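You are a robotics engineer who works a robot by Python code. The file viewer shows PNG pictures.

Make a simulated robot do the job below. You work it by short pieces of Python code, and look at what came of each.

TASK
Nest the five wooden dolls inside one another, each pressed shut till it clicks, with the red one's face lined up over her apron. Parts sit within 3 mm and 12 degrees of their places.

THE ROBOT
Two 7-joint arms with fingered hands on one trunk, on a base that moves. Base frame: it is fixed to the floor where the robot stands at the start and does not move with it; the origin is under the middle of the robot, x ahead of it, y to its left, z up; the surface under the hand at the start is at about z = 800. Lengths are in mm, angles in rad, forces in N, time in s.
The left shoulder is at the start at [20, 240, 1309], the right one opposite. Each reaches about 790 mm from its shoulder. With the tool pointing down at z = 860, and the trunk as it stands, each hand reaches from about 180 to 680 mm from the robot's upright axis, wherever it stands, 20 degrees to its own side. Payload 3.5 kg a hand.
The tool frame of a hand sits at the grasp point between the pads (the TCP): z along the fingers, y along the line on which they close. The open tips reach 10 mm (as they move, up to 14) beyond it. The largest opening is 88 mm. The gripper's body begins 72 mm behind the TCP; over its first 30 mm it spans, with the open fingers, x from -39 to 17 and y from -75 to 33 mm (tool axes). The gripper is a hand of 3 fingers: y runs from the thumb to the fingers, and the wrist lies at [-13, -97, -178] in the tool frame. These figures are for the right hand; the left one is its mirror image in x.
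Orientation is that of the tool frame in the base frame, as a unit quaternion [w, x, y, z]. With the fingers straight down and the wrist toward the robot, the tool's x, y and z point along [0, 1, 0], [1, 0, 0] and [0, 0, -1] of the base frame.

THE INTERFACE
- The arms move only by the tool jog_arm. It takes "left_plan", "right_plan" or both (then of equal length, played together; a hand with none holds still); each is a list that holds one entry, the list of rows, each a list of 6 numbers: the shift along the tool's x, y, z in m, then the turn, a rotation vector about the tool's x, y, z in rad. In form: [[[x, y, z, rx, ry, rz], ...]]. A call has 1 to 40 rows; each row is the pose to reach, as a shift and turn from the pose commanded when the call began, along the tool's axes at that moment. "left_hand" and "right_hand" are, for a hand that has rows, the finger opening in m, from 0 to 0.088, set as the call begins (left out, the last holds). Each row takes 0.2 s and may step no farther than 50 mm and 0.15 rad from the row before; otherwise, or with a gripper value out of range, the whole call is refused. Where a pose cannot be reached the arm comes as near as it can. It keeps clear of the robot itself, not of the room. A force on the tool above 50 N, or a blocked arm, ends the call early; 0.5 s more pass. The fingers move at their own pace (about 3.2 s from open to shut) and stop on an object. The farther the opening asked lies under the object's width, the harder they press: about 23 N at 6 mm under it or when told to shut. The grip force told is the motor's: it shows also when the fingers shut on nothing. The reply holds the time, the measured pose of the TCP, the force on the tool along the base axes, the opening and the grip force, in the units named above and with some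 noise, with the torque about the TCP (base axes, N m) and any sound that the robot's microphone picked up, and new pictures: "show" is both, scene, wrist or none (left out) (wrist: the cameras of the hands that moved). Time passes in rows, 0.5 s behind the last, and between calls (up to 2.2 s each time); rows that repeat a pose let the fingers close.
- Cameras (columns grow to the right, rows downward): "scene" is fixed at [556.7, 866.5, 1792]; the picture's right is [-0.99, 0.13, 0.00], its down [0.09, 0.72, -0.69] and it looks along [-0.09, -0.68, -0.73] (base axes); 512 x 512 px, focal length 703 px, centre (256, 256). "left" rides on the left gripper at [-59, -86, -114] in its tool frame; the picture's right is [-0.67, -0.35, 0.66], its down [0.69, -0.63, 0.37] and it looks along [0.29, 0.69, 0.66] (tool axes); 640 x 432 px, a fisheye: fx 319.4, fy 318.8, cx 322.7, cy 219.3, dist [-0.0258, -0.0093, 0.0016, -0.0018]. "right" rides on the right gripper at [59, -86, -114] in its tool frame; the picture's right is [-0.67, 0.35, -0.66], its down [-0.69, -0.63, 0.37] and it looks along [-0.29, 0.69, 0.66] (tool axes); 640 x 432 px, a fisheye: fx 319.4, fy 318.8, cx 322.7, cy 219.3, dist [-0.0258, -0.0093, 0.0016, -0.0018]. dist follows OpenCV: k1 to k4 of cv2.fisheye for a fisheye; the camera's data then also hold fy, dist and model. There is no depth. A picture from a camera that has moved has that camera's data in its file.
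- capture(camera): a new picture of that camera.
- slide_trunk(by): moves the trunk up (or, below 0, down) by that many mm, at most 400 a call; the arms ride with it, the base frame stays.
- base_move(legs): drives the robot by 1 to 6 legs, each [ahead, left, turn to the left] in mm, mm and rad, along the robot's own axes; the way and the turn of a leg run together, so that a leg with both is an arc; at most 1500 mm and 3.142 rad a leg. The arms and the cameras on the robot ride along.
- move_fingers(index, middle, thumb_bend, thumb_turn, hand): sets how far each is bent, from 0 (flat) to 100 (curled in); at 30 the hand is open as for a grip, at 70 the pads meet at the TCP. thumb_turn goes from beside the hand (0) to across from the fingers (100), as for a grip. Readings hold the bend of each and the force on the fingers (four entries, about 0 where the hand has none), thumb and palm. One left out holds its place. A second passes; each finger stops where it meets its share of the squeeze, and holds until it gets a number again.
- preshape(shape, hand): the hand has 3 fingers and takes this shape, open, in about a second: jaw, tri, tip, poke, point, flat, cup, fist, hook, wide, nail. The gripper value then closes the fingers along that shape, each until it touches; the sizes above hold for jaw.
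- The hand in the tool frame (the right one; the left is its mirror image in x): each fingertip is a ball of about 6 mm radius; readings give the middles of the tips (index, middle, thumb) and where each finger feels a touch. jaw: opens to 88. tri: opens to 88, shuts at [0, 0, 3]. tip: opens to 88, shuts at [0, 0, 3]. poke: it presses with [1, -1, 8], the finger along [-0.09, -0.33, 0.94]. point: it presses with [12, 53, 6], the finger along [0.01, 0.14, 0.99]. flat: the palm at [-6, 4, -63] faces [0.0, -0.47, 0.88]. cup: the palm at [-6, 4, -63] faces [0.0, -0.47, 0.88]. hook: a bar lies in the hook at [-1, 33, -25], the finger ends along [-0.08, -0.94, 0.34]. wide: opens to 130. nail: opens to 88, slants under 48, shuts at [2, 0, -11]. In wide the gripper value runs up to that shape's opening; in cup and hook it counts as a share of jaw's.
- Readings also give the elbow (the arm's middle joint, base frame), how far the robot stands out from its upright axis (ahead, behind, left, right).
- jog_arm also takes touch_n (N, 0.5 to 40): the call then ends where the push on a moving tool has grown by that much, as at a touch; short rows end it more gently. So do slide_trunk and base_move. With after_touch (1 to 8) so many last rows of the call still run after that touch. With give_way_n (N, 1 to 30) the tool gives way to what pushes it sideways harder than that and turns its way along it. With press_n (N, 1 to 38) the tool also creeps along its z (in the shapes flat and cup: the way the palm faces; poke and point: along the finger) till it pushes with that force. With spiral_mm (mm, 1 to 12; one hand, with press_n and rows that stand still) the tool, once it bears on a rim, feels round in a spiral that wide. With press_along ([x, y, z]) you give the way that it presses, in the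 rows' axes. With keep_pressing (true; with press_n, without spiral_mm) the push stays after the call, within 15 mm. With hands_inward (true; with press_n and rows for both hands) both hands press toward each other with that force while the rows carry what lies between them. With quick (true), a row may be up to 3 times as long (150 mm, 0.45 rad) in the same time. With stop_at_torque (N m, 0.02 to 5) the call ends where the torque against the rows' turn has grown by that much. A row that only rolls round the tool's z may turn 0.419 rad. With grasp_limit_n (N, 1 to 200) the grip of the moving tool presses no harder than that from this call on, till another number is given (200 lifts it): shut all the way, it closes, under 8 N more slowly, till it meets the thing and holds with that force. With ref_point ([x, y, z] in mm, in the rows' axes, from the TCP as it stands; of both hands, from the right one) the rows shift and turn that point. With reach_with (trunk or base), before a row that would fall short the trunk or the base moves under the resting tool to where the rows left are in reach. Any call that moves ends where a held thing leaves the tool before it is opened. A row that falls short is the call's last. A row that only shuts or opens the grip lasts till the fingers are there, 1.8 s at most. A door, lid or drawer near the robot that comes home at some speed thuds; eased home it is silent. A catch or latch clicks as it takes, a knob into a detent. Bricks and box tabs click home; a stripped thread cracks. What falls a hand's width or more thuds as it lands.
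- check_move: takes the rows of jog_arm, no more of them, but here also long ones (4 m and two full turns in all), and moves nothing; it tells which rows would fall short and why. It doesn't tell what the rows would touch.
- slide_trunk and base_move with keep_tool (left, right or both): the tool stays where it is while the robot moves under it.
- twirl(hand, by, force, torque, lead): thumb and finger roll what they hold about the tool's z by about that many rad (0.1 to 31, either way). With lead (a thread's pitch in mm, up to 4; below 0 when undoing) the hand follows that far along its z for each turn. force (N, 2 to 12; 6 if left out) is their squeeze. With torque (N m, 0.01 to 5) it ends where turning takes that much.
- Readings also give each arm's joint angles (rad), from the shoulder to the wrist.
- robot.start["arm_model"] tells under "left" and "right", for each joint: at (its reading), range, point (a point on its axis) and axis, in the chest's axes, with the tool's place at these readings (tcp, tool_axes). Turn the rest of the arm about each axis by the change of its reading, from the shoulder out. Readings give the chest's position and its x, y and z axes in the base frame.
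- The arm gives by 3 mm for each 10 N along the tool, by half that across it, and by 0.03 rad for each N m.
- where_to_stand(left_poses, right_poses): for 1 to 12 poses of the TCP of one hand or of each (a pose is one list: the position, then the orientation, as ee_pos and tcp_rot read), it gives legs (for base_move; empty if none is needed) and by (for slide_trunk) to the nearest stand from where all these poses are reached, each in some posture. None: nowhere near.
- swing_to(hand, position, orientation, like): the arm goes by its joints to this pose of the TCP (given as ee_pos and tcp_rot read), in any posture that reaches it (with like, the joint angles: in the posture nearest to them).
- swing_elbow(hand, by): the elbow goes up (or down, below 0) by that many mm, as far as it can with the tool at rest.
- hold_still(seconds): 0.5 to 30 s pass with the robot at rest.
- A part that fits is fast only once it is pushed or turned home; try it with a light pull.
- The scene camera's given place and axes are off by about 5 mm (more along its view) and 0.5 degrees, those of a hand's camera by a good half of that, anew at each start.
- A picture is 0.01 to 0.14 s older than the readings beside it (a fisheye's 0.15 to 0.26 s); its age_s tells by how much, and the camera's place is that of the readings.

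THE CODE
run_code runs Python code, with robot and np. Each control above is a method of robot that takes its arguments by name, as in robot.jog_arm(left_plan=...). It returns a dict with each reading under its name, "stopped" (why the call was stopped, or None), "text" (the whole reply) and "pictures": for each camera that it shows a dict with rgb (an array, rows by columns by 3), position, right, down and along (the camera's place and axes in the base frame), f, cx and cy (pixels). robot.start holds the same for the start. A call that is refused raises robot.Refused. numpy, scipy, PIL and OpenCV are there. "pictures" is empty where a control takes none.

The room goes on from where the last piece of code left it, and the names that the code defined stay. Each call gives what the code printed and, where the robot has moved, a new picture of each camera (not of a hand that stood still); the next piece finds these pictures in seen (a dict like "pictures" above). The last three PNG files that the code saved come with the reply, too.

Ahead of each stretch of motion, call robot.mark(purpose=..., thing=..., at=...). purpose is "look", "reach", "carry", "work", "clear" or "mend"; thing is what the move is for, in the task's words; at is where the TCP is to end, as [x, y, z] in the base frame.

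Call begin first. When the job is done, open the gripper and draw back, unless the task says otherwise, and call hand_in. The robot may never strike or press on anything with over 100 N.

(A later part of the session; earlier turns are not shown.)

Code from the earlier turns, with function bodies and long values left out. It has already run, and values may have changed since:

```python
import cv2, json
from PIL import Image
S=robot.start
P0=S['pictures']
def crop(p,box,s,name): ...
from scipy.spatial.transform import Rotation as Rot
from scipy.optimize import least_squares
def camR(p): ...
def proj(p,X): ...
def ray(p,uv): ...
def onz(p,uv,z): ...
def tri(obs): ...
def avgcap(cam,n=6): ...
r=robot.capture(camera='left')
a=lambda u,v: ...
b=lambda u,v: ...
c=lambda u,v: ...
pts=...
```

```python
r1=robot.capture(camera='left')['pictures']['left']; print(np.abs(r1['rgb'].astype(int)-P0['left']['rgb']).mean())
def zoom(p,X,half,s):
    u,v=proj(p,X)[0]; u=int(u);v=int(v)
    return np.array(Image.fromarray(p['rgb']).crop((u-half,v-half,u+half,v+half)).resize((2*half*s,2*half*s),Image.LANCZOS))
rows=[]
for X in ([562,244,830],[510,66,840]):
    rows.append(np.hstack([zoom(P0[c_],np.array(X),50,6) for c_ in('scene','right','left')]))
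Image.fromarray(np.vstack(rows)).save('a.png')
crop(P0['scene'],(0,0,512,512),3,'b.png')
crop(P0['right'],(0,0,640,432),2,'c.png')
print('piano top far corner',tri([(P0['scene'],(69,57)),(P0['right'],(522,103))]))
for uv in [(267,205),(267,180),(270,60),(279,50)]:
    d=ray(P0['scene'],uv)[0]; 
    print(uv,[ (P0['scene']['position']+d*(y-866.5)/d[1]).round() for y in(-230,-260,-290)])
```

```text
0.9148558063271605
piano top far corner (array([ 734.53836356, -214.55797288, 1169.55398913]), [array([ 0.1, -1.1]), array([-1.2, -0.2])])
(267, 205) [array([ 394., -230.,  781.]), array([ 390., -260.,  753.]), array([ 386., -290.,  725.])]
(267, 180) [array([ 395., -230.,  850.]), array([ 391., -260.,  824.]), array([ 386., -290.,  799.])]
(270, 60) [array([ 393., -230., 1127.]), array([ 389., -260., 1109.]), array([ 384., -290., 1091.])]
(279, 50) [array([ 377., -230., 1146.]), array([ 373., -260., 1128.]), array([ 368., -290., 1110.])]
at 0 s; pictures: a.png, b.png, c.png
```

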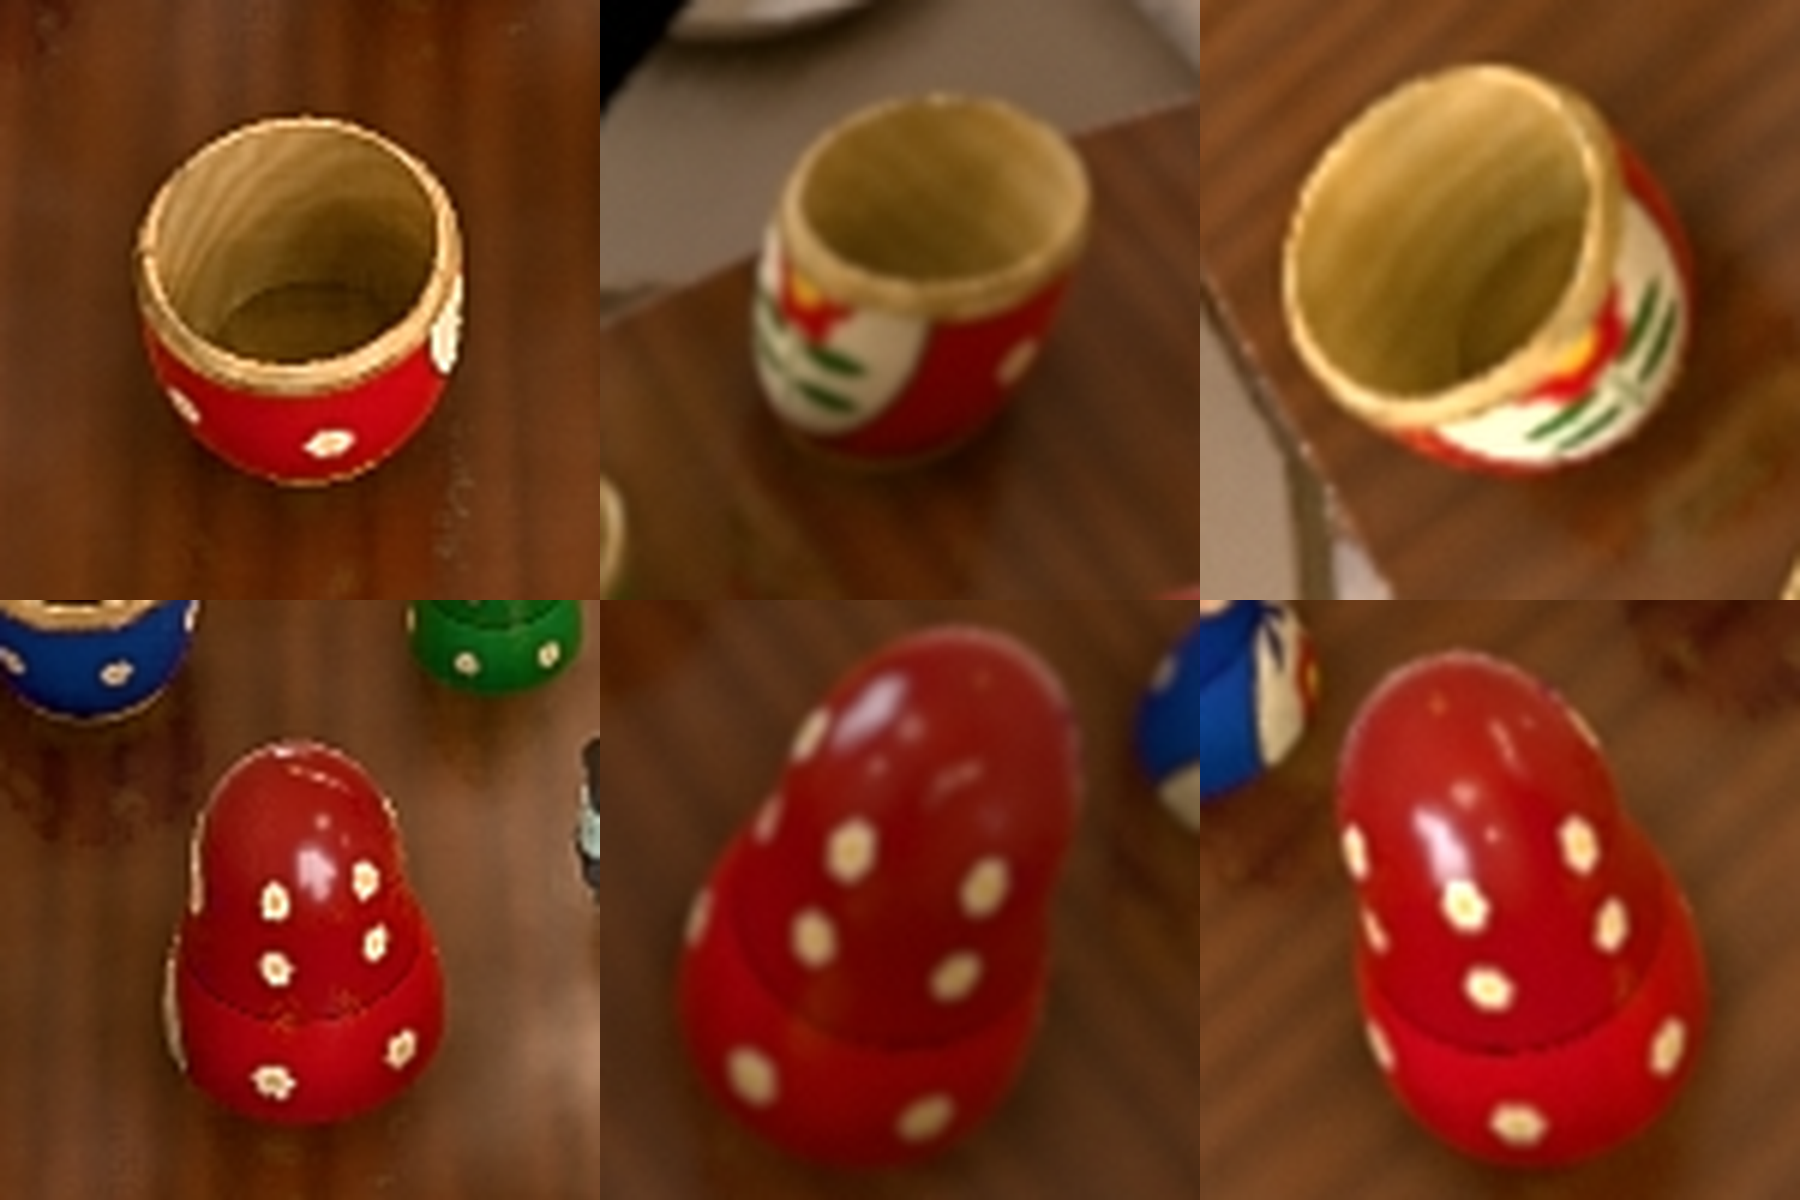

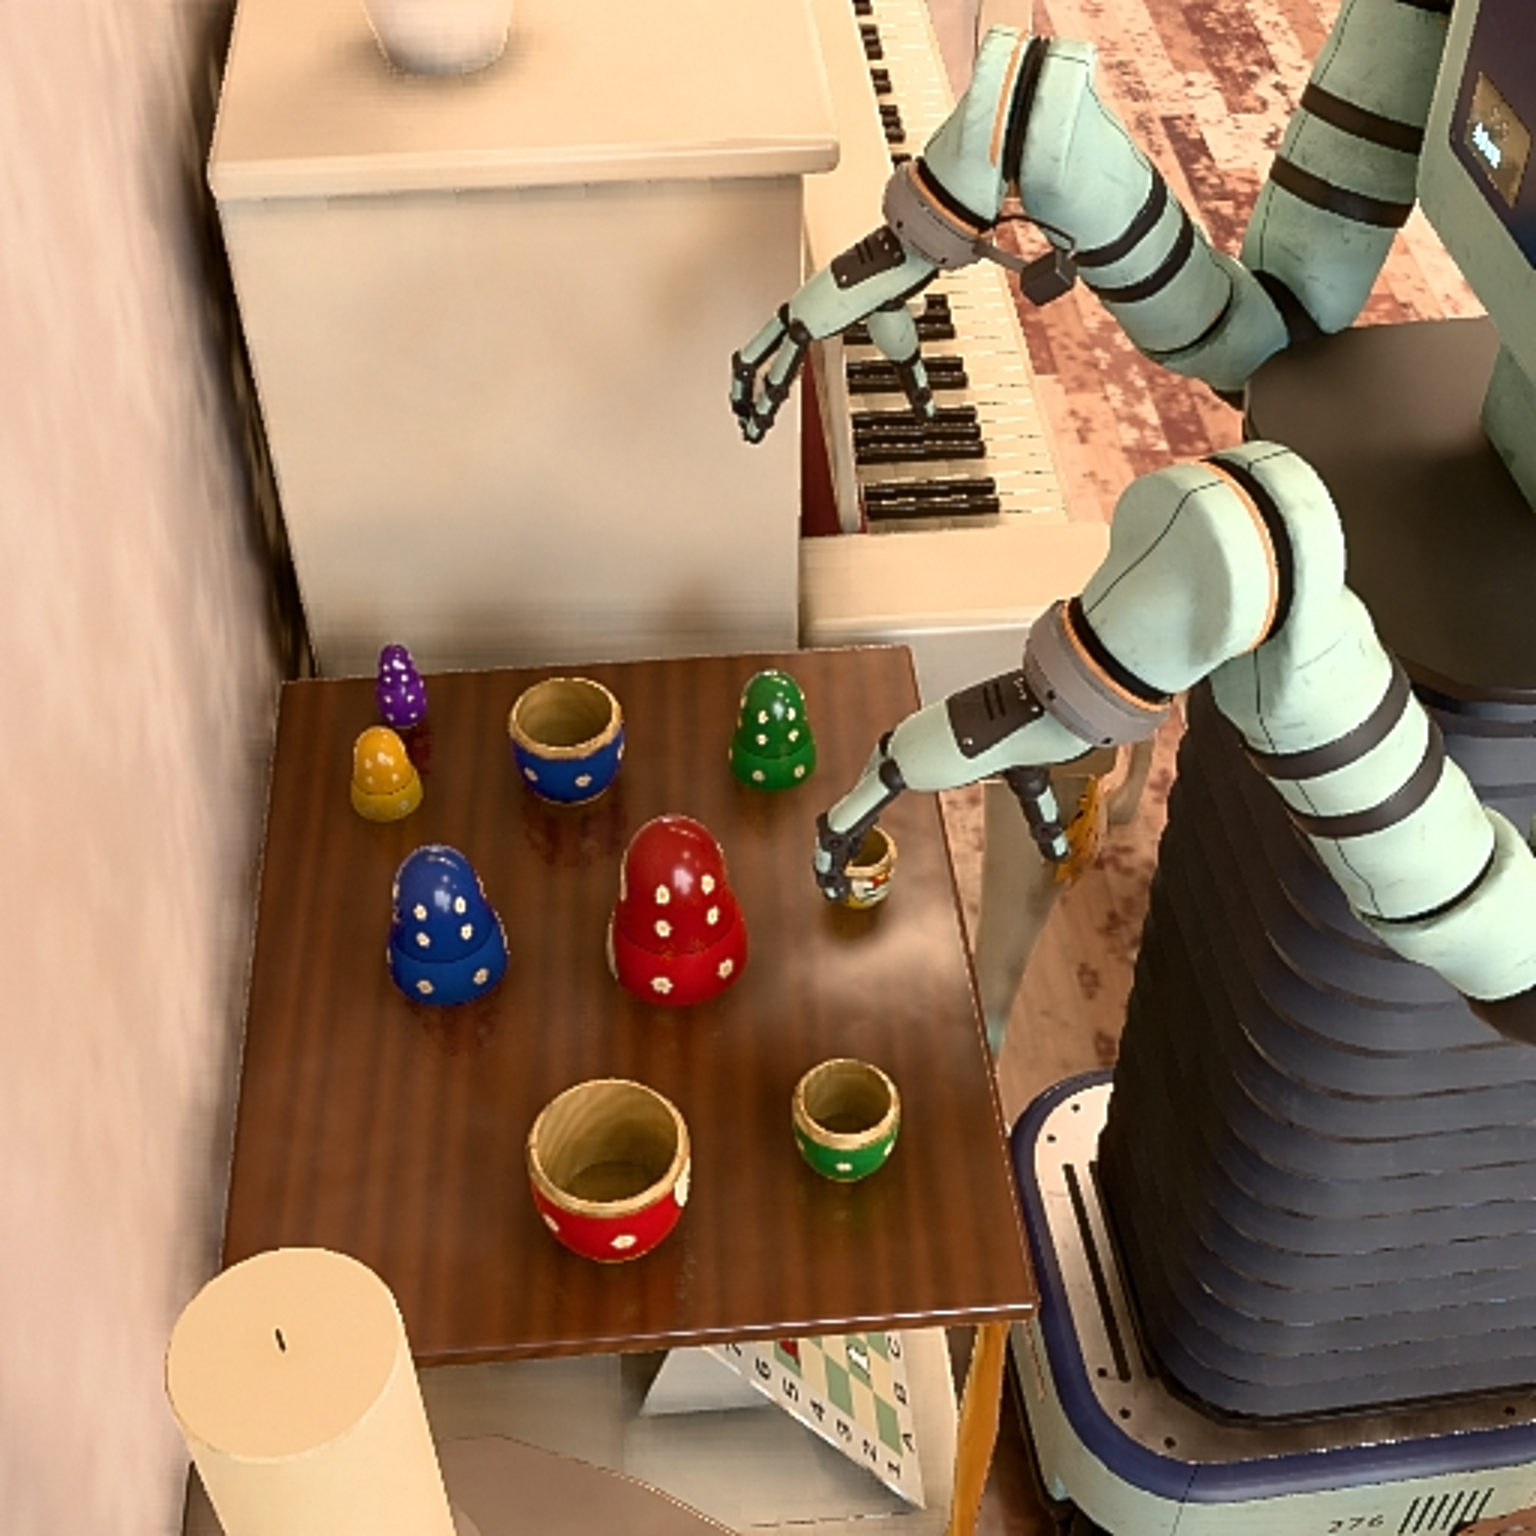

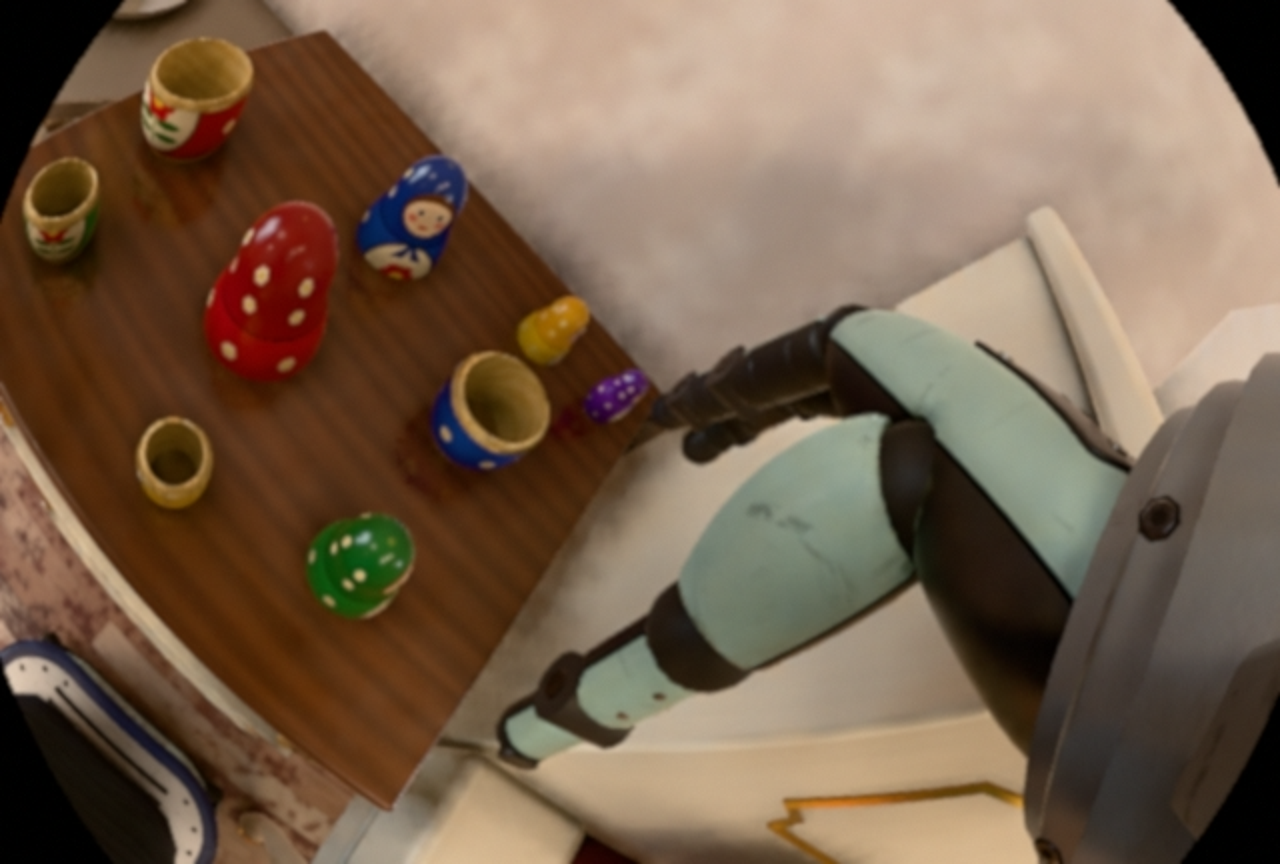

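```python
from scipy.interpolate import CubicSpline
from scipy.ndimage import map_coordinates, gaussian_filter1d
V0={c_:avgcap(c_,5)[0] for c_ in('scene','right','left')}
for c_ in V0: V0[c_]['cam']=c_
# parameters
PAR={'tz':np.array([790.]),'cam_scene':np.zeros(6),'cam_right':np.zeros(6),'cam_left':np.zeros(6),
 'tprof':np.array([0.96,0.86,0.72,0.66,0.66]),'bprof':np.array([0.72,0.88,0.98,1.02])}
init={'R':((510,66.5),(562,244),41,108,66),'B':((645,56),(564.6,-84),33.5,92,55),'G':((435,-82),(433,220),26.5,76,46),'Y':((682,-81),(395,35),21,60,38)}
for k,(t,b_,R_,H,Hs) in init.items():
    PAR[k+'T']=np.array(t,float);PAR[k+'B']=np.array(b_,float)
    PAR['s'+k]=np.array([R_,H,Hs,6.,2.])  # R,Htop,Hshoulder,lip h, step
PAR['P']=np.array([671,-152.]);PAR['sP']=np.array([14.,43,25,0,0])
def corr(p,par=None):
    par=par or PAR; d=par['cam_'+p['cam']]; R0=camR(p); R1=R0@Rot.from_rotvec(d[3:]*1e-3).as_matrix()
    q=dict(p); q['position']=p['position']+R0@d[:3]
    if p.get('id') and 'v_'+p['id'] in par:
        e=par['v_'+p['id']]; q['position']=q['position']+e[:3]; R1=Rot.from_rotvec(e[3:]*1e-3).as_matrix()@R1
    q['right'],q['down'],q['along']=R1.T; return q
TK=np.array([0,.15,.30,.45,.58,.70])
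def topprof(k,par):
    R_,H=par['s'+k][:2]; cs=CubicSpline(TK,np.r_[1,par['tprof']],bc_type=('natural',(1,par.get('tsl',[0])[0])))
    t=np.linspace(0,.70,36); a_=np.linspace(0,np.pi/2,24)[1:]
    s_=np.sin(a_)
    return np.r_[t,.70+.30*s_]*H, np.r_[cs(t),(par['tprof'][-1]+par.get('tsl',[0])[0]*.3*s_)*np.cos(a_)]*R_
def botprof(k,par,lip=True):
    R_,H,Hs,hl,st=par['s'+k]; cs=CubicSpline([0,.25,.5,.75,1],np.r_[par['bprof'],1]); t=np.linspace(0,1,30)
    z,r=t*Hs,cs(t)*R_
    if lip: z=np.r_[z,Hs+hl*np.linspace(.01,1,5)]; r=np.r_[r,[R_-st]*5]
    return z,r
def prof(shape,par):
    k,w=shape
    if w=='T': return topprof(k,par)
    if w=='B': return botprof(k,par)
    z,r=botprof(k,par,False); z2,r2=topprof(k,par); return np.r_[z,z[-1]+z2[1:]],np.r_[r,r2[1:]]
def pose_of(name,par):
    v=par[name]
    if len(v)==2: return np.r_[v,par['tz']],np.eye(3)
    if len(v)==3: return v,np.eye(3)
    return v[:3],Rot.from_rotvec([v[3]*1e-2,v[4]*1e-2,0]).as_matrix()
def impl(q,uv,pose,zr):
    o=(q['position']-pose[0])@pose[1]; d=ray(q,uv)@pose[1]; z,r=zr
    t=(z[None,:]-o[2])/d[:,2:3]
    return (np.hypot(o[0]+t*d[:,0:1],o[1]+t*d[:,1:2])-r[None,:]).min(1)
def sdist(q,uv,pose,zr,grad=False):
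    n=len(uv); f=impl(q,np.vstack([uv,uv+[.2,0],uv+[0,.2]]),pose,zr); g=np.c_[f[n:2*n]-f[:n],f[2*n:]-f[:n]]/.2; gn=np.linalg.norm(g,axis=1)+1e-9
    return (f[:n]/gn,g/gn[:,None]) if grad else f[:n]/gn
def contour(q,pose,zr,step=1.5):
    z,r=zr; a_=np.linspace(0,2*np.pi,72,endpoint=False); K=4
    rings=[proj(q,np.c_[ri*np.cos(a_),ri*np.sin(a_),np.full(72,zi)]@pose[1].T+pose[0]) for zi,ri in zip(z,r)]
    al=np.vstack(rings); lo=al.min(0)-3; sz=((al.max(0)+3-lo)*K).astype(int); m=np.zeros((sz[1],sz[0]),np.uint8)
    for i in range(len(rings)):
        h=cv2.convexHull(((np.vstack(rings[i:i+2])-lo)*K).round().astype(np.int32)); cv2.fillConvexPoly(m,h,1)
    cs=max(cv2.findContours(m,cv2.RETR_EXTERNAL,cv2.CHAIN_APPROX_NONE)[0],key=len)[:,0,:]
    uv=cs[::int(step*K)]/K+lo
    for _ in range(2):
        s,n=sdist(q,uv,pose,zr,True); uv=uv-n*np.clip(s,-1,1)[:,None]
    return uv,n
def feat(shape,kind,par):
    if kind=='sil': return prof(shape,par)
    R_,H,Hs,hl,st=par['s'+shape[0]]
    if kind=='sh': return np.array([Hs]),np.array([R_])
def edges(p,name,shape,kind='sil',w=3.,mask=None,minv=5):
    q=corr(p); pose=pose_of(name,PAR); uv,n=contour(q,pose,feat(shape,kind,PAR))
    if kind=='sh':
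        cc=pose[0]+pose[1]@[0,0,PAR['s'+shape[0]][2]]; X=onz(q,uv,cc[2])-cc; dv=(q['position']-cc)[:2]; dv/=np.linalg.norm(dv)
        k=(X[:,:2]@dv)/np.linalg.norm(X[:,:2],axis=1)>0.35; uv,n=uv[k],n[k]
    ts=np.arange(-w-1.5,w+1.51,.25); pp=uv[:,None,:]+n[:,None,:]*ts[None,:,None]
    im=p['rgb'].astype(float); Y=im@[.3,.59,.11]; ch=[Y,(im[...,0]-Y)*1.2,(im[...,2]-Y)*.8]
    tg=np.c_[-n[:,1],n[:,0]][:,None,:]
    g=np.sqrt(sum(gaussian_filter1d(np.mean([map_coordinates(c_,[(pp+tg*o)[...,1]-.5,(pp+tg*o)[...,0]-.5],order=1,mode='nearest') for o in(-.7,0,.7)],0),2.4,axis=1,order=1)**2 for c_ in ch))*4
    gw=g*np.exp(-ts**2/(2*w**2))*(np.abs(ts)<=w); i=gw.argmax(1); I=np.arange(len(i))
    for _ in range(4):
        i=np.clip(i,1,len(ts)-2); i=i+(g[I,i+1]>g[I,i])*1-(g[I,i-1]>g[I,i])*1
    i=np.clip(i,1,len(ts)-2); den=g[I,i-1]-2*g[I,i]+g[I,i+1]; off=np.clip(.5*(g[I,i-1]-g[I,i+1])/np.minimum(den,-1e-6),-1,1)
    t=ts[i]+off*.25; e=uv+n*t[:,None]; H_,W_=Y.shape
    ok=(g[I,i]>minv)&(np.abs(t)<w)&(e[:,0]>2)&(e[:,1]>2)&(e[:,0]<W_-2)&(e[:,1]<H_-2)
    if p.get('model')=='fisheye': ok&=np.hypot(e[:,0]-p['cx'],e[:,1]-p['cy'])<322
    if mask is not None: ok&=mask(e)
    return dict(p=p,name=name,shape=shape,kind=kind,uv=e[ok])
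PRI={'cam_scene':(np.zeros(6),np.array([5,5,8,9,9,9.])),'cam_right':(np.zeros(6),np.array([3,3,3,5,5,5.])),'cam_left':(np.zeros(6),np.array([3,3,3,5,5,5.])),
 'sP':(PAR['sP'].copy(),np.array([5,5,5,.1,.1]))}
for k in 'RBGY': PRI['s'+k]=(PAR['s'+k].copy(),np.array([10,20,20,3,1.]))
PAR['tsl']=np.array([0.])
def fit(obs,free,sig=1.0,extra=None,verbose=False):
    sizes=[len(PAR[k]) for k in free]; ix=np.r_[0,np.cumsum(sizes)]
    def unp(x):
        par=dict(PAR); par.update({k:x[ix[i]:ix[i+1]] for i,k in enumerate(free)}); return par
    def one(o,par): return sdist(corr(o['p'],par),o['uv'],pose_of(o['name'],par),feat(o['shape'],o['kind'],par))-(par.get('b_'+o['p']['cam'],[0])[0] if o['kind']=='sil' else 0)
    def deps(o): return {'cam_'+o['p']['cam'],'b_'+o['p']['cam'],'v_'+str(o['p'].get('id')),o['name'],'tz','s'+o['shape'][0]}|({'tprof','tsl'} if o['shape'][1]!='B' else set())|({'bprof'} if o['shape'][1]!='T' else set())
    def pri(par): return np.concatenate([np.zeros(1)]+[(par[k]-PRI[k][0])/PRI[k][1] for k in free if k in PRI]+([extra(par)] if extra else []))
    obs=[o for o in obs if len(o['uv'])>3]
    x=np.concatenate([PAR[k] for k in free]); own=[k for k,s in zip(free,sizes) for _ in range(s)]
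    for it in range(8):
        par=unp(x); pars=[]
        for j in range(len(x)):
            y=x.copy(); y[j]+=1e-3; pars.append(unp(y))
        r=pri(par); J=np.array([(pri(q)-r)/1e-3 for q in pars]).T; A=J.T@J; g=J.T@r; rs=[]
        for o in obs:
            r=one(o,par); rs.append(r); dp=deps(o); js=[j for j in range(len(x)) if own[j] in dp]
            if not js: continue
            J=np.clip(np.array([(one(o,pars[j])-r)/1e-3 for j in js]).T,-100,100)
            med=np.percentile(np.abs(J),90,axis=0)*4+1.0; good=(np.abs(J)<=np.where([own[j] in('tprof','bprof','tsl') for j in js],99,med)).all(1)
            w=good/(1+(r/.5)**2)/sig**2
            A[np.ix_(js,js)]+=J.T@(J*w[:,None]); g[js]+=J.T@(w*r)
        dx=-np.linalg.solve(A+1e-4*np.eye(len(x)),g); x=x+dx
        if np.abs(dx).max()<.01: break
    PAR.update({k:v.copy() for k,v in unp(x).items()}); sd=np.sqrt(np.diag(np.linalg.inv(A+1e-6*np.eye(len(x)))))
    if verbose:
        print('median res',np.median(np.abs(np.concatenate(rs))).round(3),'n',sum(map(len,rs)))
        for i,k in enumerate(free): print(k,PAR[k].round(2),'+-',sd[ix[i]:ix[i+1]].round(2))
def overlay(p,obs,box,s,name=None):
    im=np.array(Image.fromarray(p['rgb']).crop(box).resize(((box[2]-box[0])*s,(box[3]-box[1])*s),Image.BICUBIC))
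    for o in obs:
        if o['p'] is not p: continue
        uv,_=contour(corr(p),pose_of(o['name'],PAR),feat(o['shape'],o['kind'],PAR))
        cv2.polylines(im,[((uv-box[:2])*s).round().astype(np.int32)],True,(0,255,255),1,cv2.LINE_AA)
        for e in o['uv']: cv2.circle(im,tuple(int(v) for v in ((e-box[:2])*s).round()),1,(255,255,255),-1)
    if name: Image.fromarray(im).save(name)
    return im
OBJ={k+w:(k,w) for k in 'RBGY' for w in 'TB'}; OBJ['P']=('P','D')
# coarse camera alignment from the hand-picked points
names=list(pts)
def f0(x):
    par=dict(PAR); r=[]
    for i,c_ in enumerate(('scene','right','left')):
        par['cam_'+c_]=x[6*i:6*i+6]; q=corr(V0[c_],par); r.append(x[6*i:6*i+6]/PRI['cam_'+c_][1])
        r.append(((proj(q,x[18:].reshape(-1,3))-np.array([pts[n][i] for n in names]))/.7).ravel())
    return np.concatenate(r)
x0=np.r_[np.zeros(18),np.concatenate([tri([(P0[c_],pts[n][i]) for i,c_ in enumerate(('scene','right','left'))])[0] for n in names])]
sol=least_squares(f0,x0).x
for i,c_ in enumerate(('scene','right','left')): PAR['cam_'+c_]=sol[6*i:6*i+6].copy()
for n,X in zip(names,sol[18:].reshape(-1,3)): PAR[n]=X[:2].copy(); print(n,X.round(1))
def obs0(w):
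    O=[]
    for c_,p in V0.items():
        for n,sh in OBJ.items():
            m=(lambda e:e[:,0]>292) if (c_,n)==('scene','YB') else None
            O.append(edges(p,n,sh,'sil',w,m))
            if sh[1]=='B' and n!='YB': O.append(edges(p,n,sh,'sh',min(w,2),m))
    return O
import time; t0=time.time()
for w in (5,3,2,1.5):
    O0=obs0(w); fit(O0,list(PAR),verbose=(w==1.5))
print(time.time()-t0)
overlay(V0['scene'],O0,(90,190,330,440),5,'a.png');overlay(V0['right'],O0,(0,0,340,330),4,'b.png');overlay(V0['left'],O0,(340,0,640,330),4,'c.png');
```

```text
RB [562.5 242.5 862.9]
GB [433.7 219.  844.3]
BB [566.5 -86.4 851.1]
YB [396.6  32.9 834.2]
RT [511.7  64.9 897.9]
BT [647.2  54.7 884.6]
GT [437.  -85.4 868. ]
YT [684.8 -83.8 851.6]
P [ 674.4 -155.7  856.3]
median res 0.216 n 2398
tz [798.57] +- [3.69]
cam_scene [-1.31 -2.42  2.33  2.55  1.49  0.77] +- [3.37 3.08 7.11 2.07 2.65 2.89]
cam_right [ 1.    0.98  0.34  0.05  0.07 -1.93] +- [2.17 2.39 2.13 2.77 2.33 2.41]
cam_left [-1.18  1.98  0.72 -0.48 -2.23  0.97] +- [2.13 2.08 2.04 2.62 2.45 2.35]
tprof [0.98 0.89 0.76 0.73 0.68] +- [0.01 0.01 0.02 0.01 0.01]
bprof [0.6  0.9  0.99 1.01] +- [0.03 0.01 0.01 0.01]
RT [510.01  67.68] +- [2.49 2.22]
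RB [561.68 243.25] +- [2.67 2.35]
sR [ 41.79 108.62  61.59   5.87   1.9 ] +- [0.33 1.51 0.73 0.75 0.47]
BT [646.03  56.53] +- [3.15 2.38]
BB [564.05 -84.12] +- [2.82 2.74]
sB [34.74 91.98 51.28  6.02  0.95] +- [0.3  1.19 0.63 0.69 0.43]
GT [432.73 -81.92] +- [2.37 2.67]
GB [432.06 218.96] +- [2.23 2.22]
sG [27.73 76.9  40.27  8.85  1.58] +- [0.26 1.43 0.83 1.05 0.48]
YT [682.45 -82.38] +- [3.45 2.86]
YB [395.25  33.26] +- [2.2  2.24]
sY [22.26 59.36 30.63  5.28  1.32] +- [0.21 0.97 1.57 1.75 0.61]
P [ 670.57 -152.18] +- [3.46 3.18]
sP [14.04 41.28 23.8   0.    0.  ] +- [0.32 2.36 2.1  0.1  0.1 ]
tsl [-0.61] +- [0.12]
12.115654468536377
at 0 s; pictures: a.png, b.png, c.png
```

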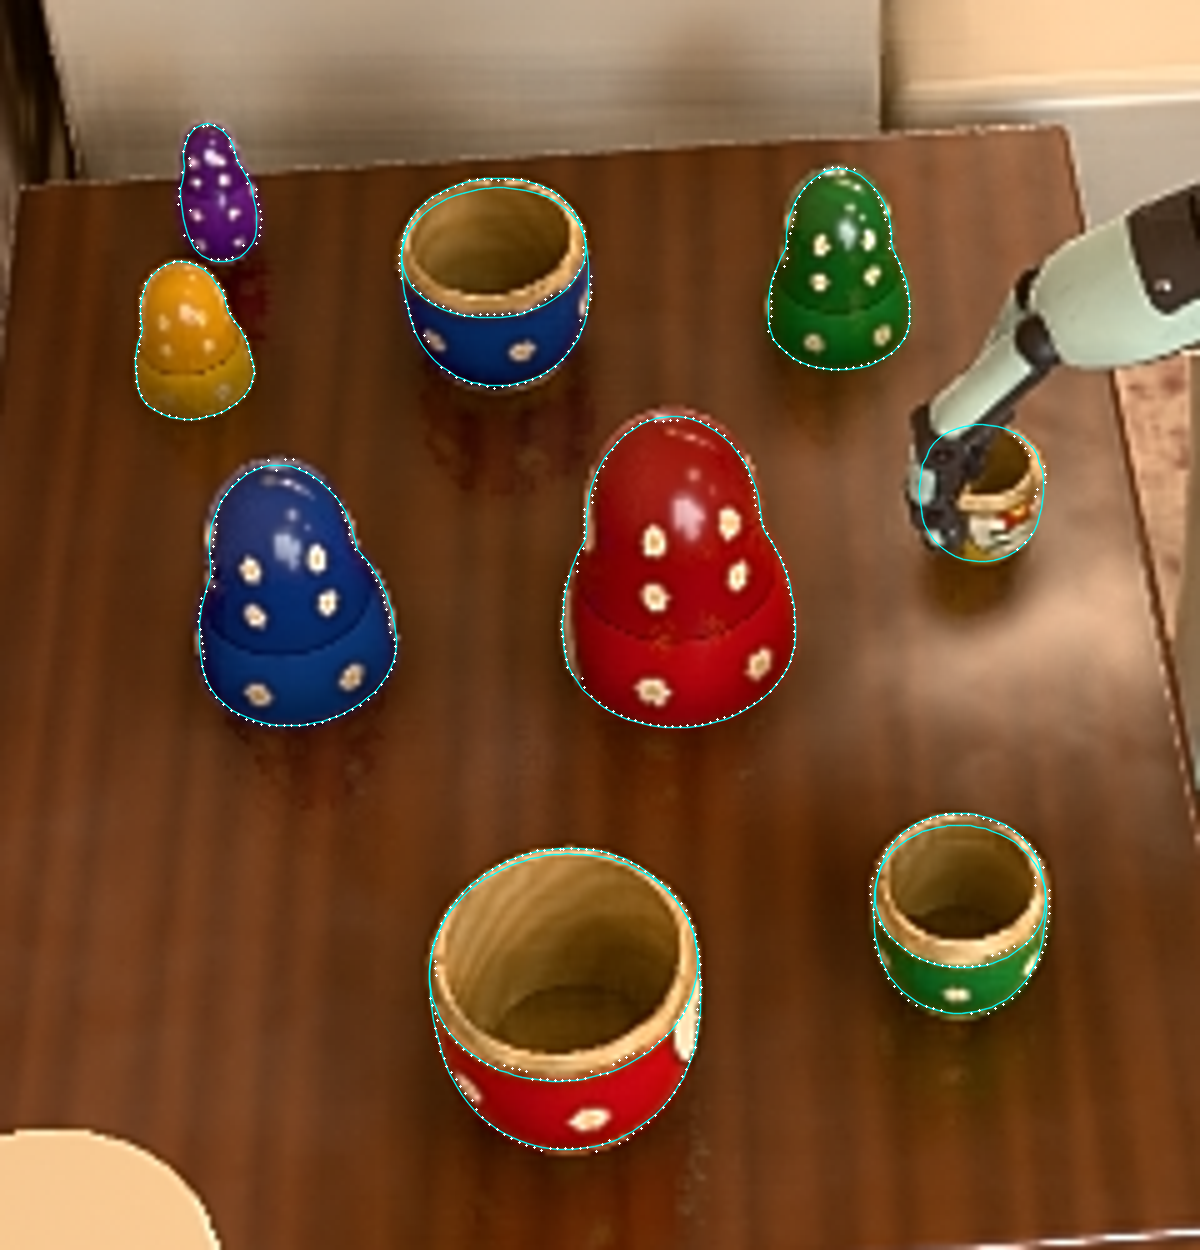

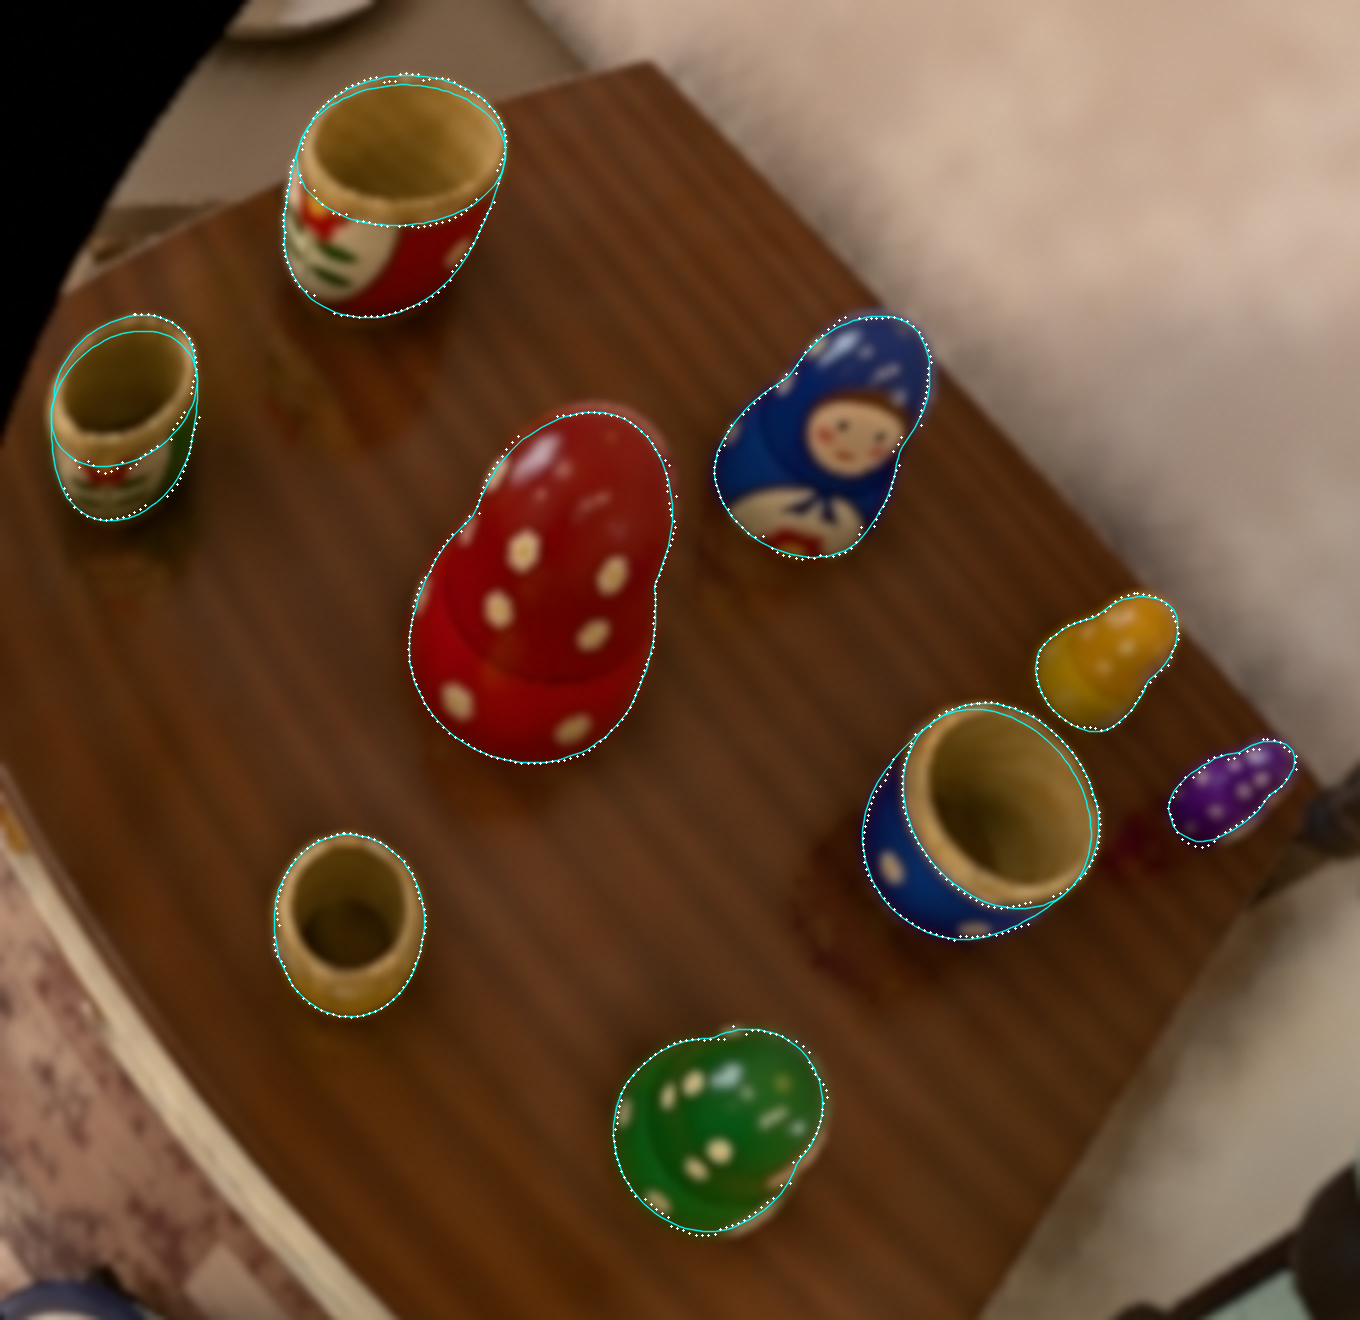

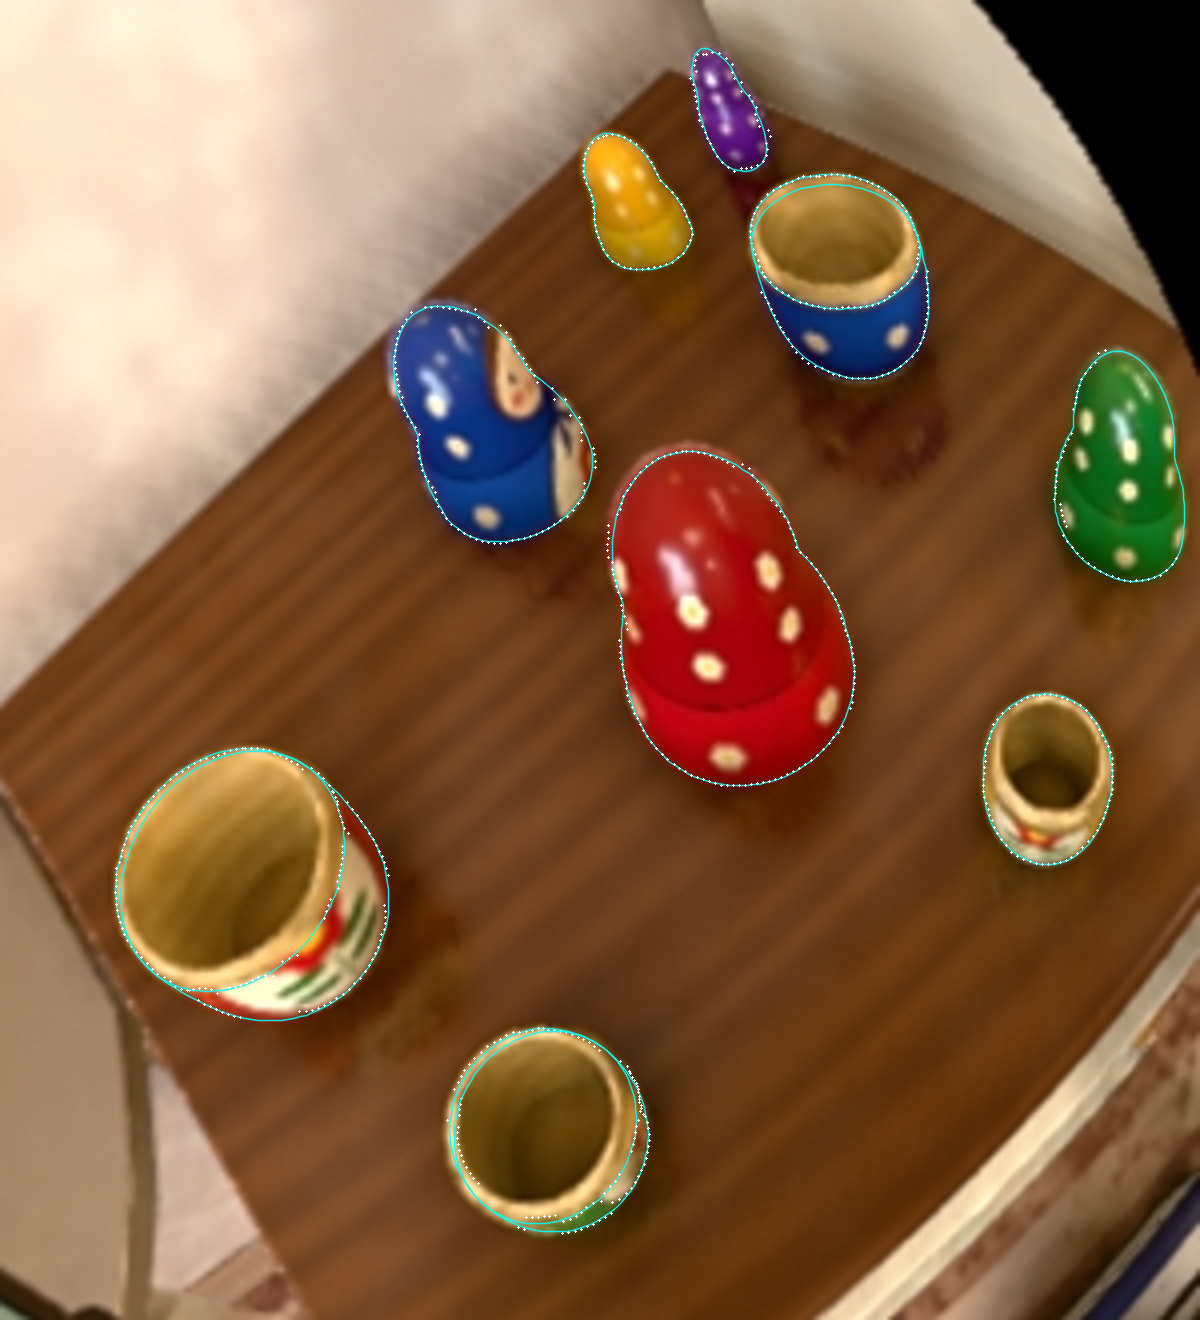

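```python
for k in 'RBGYP':
    PAR['s'+k]=np.r_[PAR['s'+k][:5],0.]; m,s=PRI['s'+k]; PRI['s'+k]=(np.r_[m[:5],0.],np.r_[s[:5],1.5])
def topprof(k,par):
    R_,H=par['s'+k][:2]; dh=par['s'+k][5]/R_; tp=par['tprof']+dh*np.array([0,.3,.8,1,1])
    cs=CubicSpline(TK,np.r_[1,tp],bc_type=('natural',(1,par['tsl'][0])))
    t=np.linspace(0,.70,36); a_=np.linspace(0,np.pi/2,24)[1:]; s_=np.sin(a_)
    return np.r_[t,.70+.30*s_]*H, np.r_[cs(t),(tp[-1]+par['tsl'][0]*.3*s_+par['tsl'][1]*.3*s_**2)*np.cos(a_)]*R_
def botprof(k,par,lip=True):
    R_,H,Hs,hl,st=par['s'+k][:5]; cs=CubicSpline([0,.25,.5,.75,1],np.r_[par['bprof'],1],bc_type='natural'); t=np.linspace(0,1,30)
    z,r=t*Hs,cs(t)*R_
    if lip: z=np.r_[z,Hs+hl*np.linspace(.01,1,5)]; r=np.r_[r,[R_-st]*5]
    return z,r
def feat(shape,kind,par):
    if kind=='sil': return prof(shape,par)
    R_,H,Hs,hl,st=par['s'+shape[0]][:5]
    if kind=='sh': return np.array([Hs]),np.array([R_])
PAR['tsl']=np.zeros(2); PRI['tsl']=(np.zeros(2),np.array([.3,.3])); PAR['tprof']=np.array([.98,.89,.76,.70,.69])
PAR['sG'][2:5]=[42,5.5,1.9]
for c_ in V0: PAR['b_'+c_]=np.zeros(1); PRI['b_'+c_]=(np.zeros(1),np.array([.15]))
for w in (4,3,2,1.5):
    O0=obs0(w); fit(O0,list(PAR),verbose=(w==1.5))
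overlay(V0['scene'],O0,(90,190,330,440),4,'a.png');overlay(V0['left'],O0,(340,0,640,330),3,'c.png');
crop(V0['left'],(0,0,640,432),2,'b.png')
Q={c_:corr(V0[c_]) for c_ in V0}
for z in (200,250,300,350):
    print(z,'base front: scene',onz(Q['scene'],[(337,385),(341,440),(352,490)],z).round()[:,:2].tolist(),'left',onz(Q['left'],[(572,367),(600,330),(635,295),(590,425)],z).round()[:,:2].tolist(),'right',onz(Q['right'],[(30,322),(70,355),(105,400),(100,430)],z).round()[:,:2].tolist())
def Rt(yaw,tilt=0):
    return Rot.from_euler('z',yaw,degrees=True).as_matrix()@np.array([[0,1,0],[1,0,0],[0,0,-1.]])
def quat(M): x,y,z,w=Rot.from_matrix(M).as_quat(); return [float(w),float(x),float(y),float(z)]
poses=[[671,-152,850]+quat(Rt(-15)),[682,-82,840]+quat(Rt(-5)),[562,243,940]+quat(Rt(30)),[432,219,870]+quat(Rt(30)),[395,33,850]+quat(Rt(0)),[646,56,860]+quat(Rt(0))]
print(robot.where_to_stand(right_poses=poses)['text'])
```

```text
median res 0.204 n 2442
tz [798.41] +- [3.69]
cam_scene [-0.79 -1.55  2.22  3.03  0.97  1.88] +- [3.36 3.23 7.12 2.2  2.64 2.85]
cam_right [ 0.93  1.15  0.39  0.3   0.28 -0.92] +- [2.19 2.39 2.13 2.83 2.28 2.44]
cam_left [-1.38  1.59  0.63 -1.23 -2.3   1.29] +- [2.13 2.08 2.04 2.63 2.42 2.36]
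tprof [0.98 0.89 0.76 0.72 0.69] +- [0.01 0.01 0.02 0.02 0.02]
bprof [0.63 0.9  0.99 1.01] +- [0.01 0.01 0.01 0.01]
RT [510.33  67.7 ] +- [2.48 2.22]
RB [562.02 243.42] +- [2.67 2.35]
sR [ 41.81 108.5   61.57   5.98   1.89   0.46] +- [0.34 1.69 0.76 0.75 0.47 0.91]
BT [646.36  56.5 ] +- [3.14 2.38]
BB [564.21 -84.11] +- [2.82 2.75]
sB [34.85 91.47 51.54  5.86  1.04  0.11] +- [0.32 1.42 0.66 0.7  0.43 0.79]
GT [432.99 -82.7 ] +- [2.36 2.68]
GB [432.33 219.74] +- [2.22 2.21]
sG [28.33 75.32 41.81  6.62  1.42 -1.38] +- [0.26 1.58 0.85 0.99 0.44 0.69]
YT [682.67 -82.41] +- [3.44 2.87]
YB [395.34  33.3 ] +- [2.2  2.24]
sY [22.2  56.56 31.3   5.31  1.43  0.75] +- [0.23 1.02 1.49 1.75 0.64 0.57]
P [ 671.07 -152.72] +- [3.44 3.2 ]
sP [14.58 40.06 22.68  0.    0.   -0.11] +- [0.38 2.19 2.04 0.1  0.1  0.63]
tsl [-0.18  0.15] +- [0.11 0.24]
b_scene [-0.04] +- [0.08]
b_right [0.02] +- [0.09]
b_left [-0.02] +- [0.09]
200 base front: scene [[211.0, -144.0], [235.0, 17.0], [237.0, 149.0]] left [[225.0, 182.0], [248.0, 55.0], [234.0, -96.0], [22.0, 223.0]] right [[222.0, 138.0], [242.0, -11.0], [203.0, -161.0], [108.0, -192.0]]
250 base front: scene [[222.0, -112.0], [245.0, 43.0], [247.0, 171.0]] left [[229.0, 183.0], [252.0, 62.0], [238.0, -81.0], [36.0, 221.0]] right [[226.0, 128.0], [245.0, -12.0], [208.0, -155.0], [119.0, -184.0]]
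300 base front: scene [[233.0, -80.0], [255.0, 70.0], [257.0, 194.0]] left [[234.0, 183.0], [255.0, 69.0], [242.0, -67.0], [51.0, 220.0]] right [[231.0, 119.0], [248.0, -14.0], [213.0, -149.0], [129.0, -177.0]]
350 base front: scene [[244.0, -49.0], [265.0, 96.0], [267.0, 216.0]] left [[238.0, 184.0], [258.0, 76.0], [246.0, -52.0], [66.0, 218.0]] right [[235.0, 109.0], [252.0, -16.0], [219.0, -143.0], [139.0, -169.0]]
legs: [[0.0, 75.0, 0.0], [0.0, 0.0, 0.262]]
by: -200.0
at 0 s; pictures: scene, a.png, c.png, b.png
```

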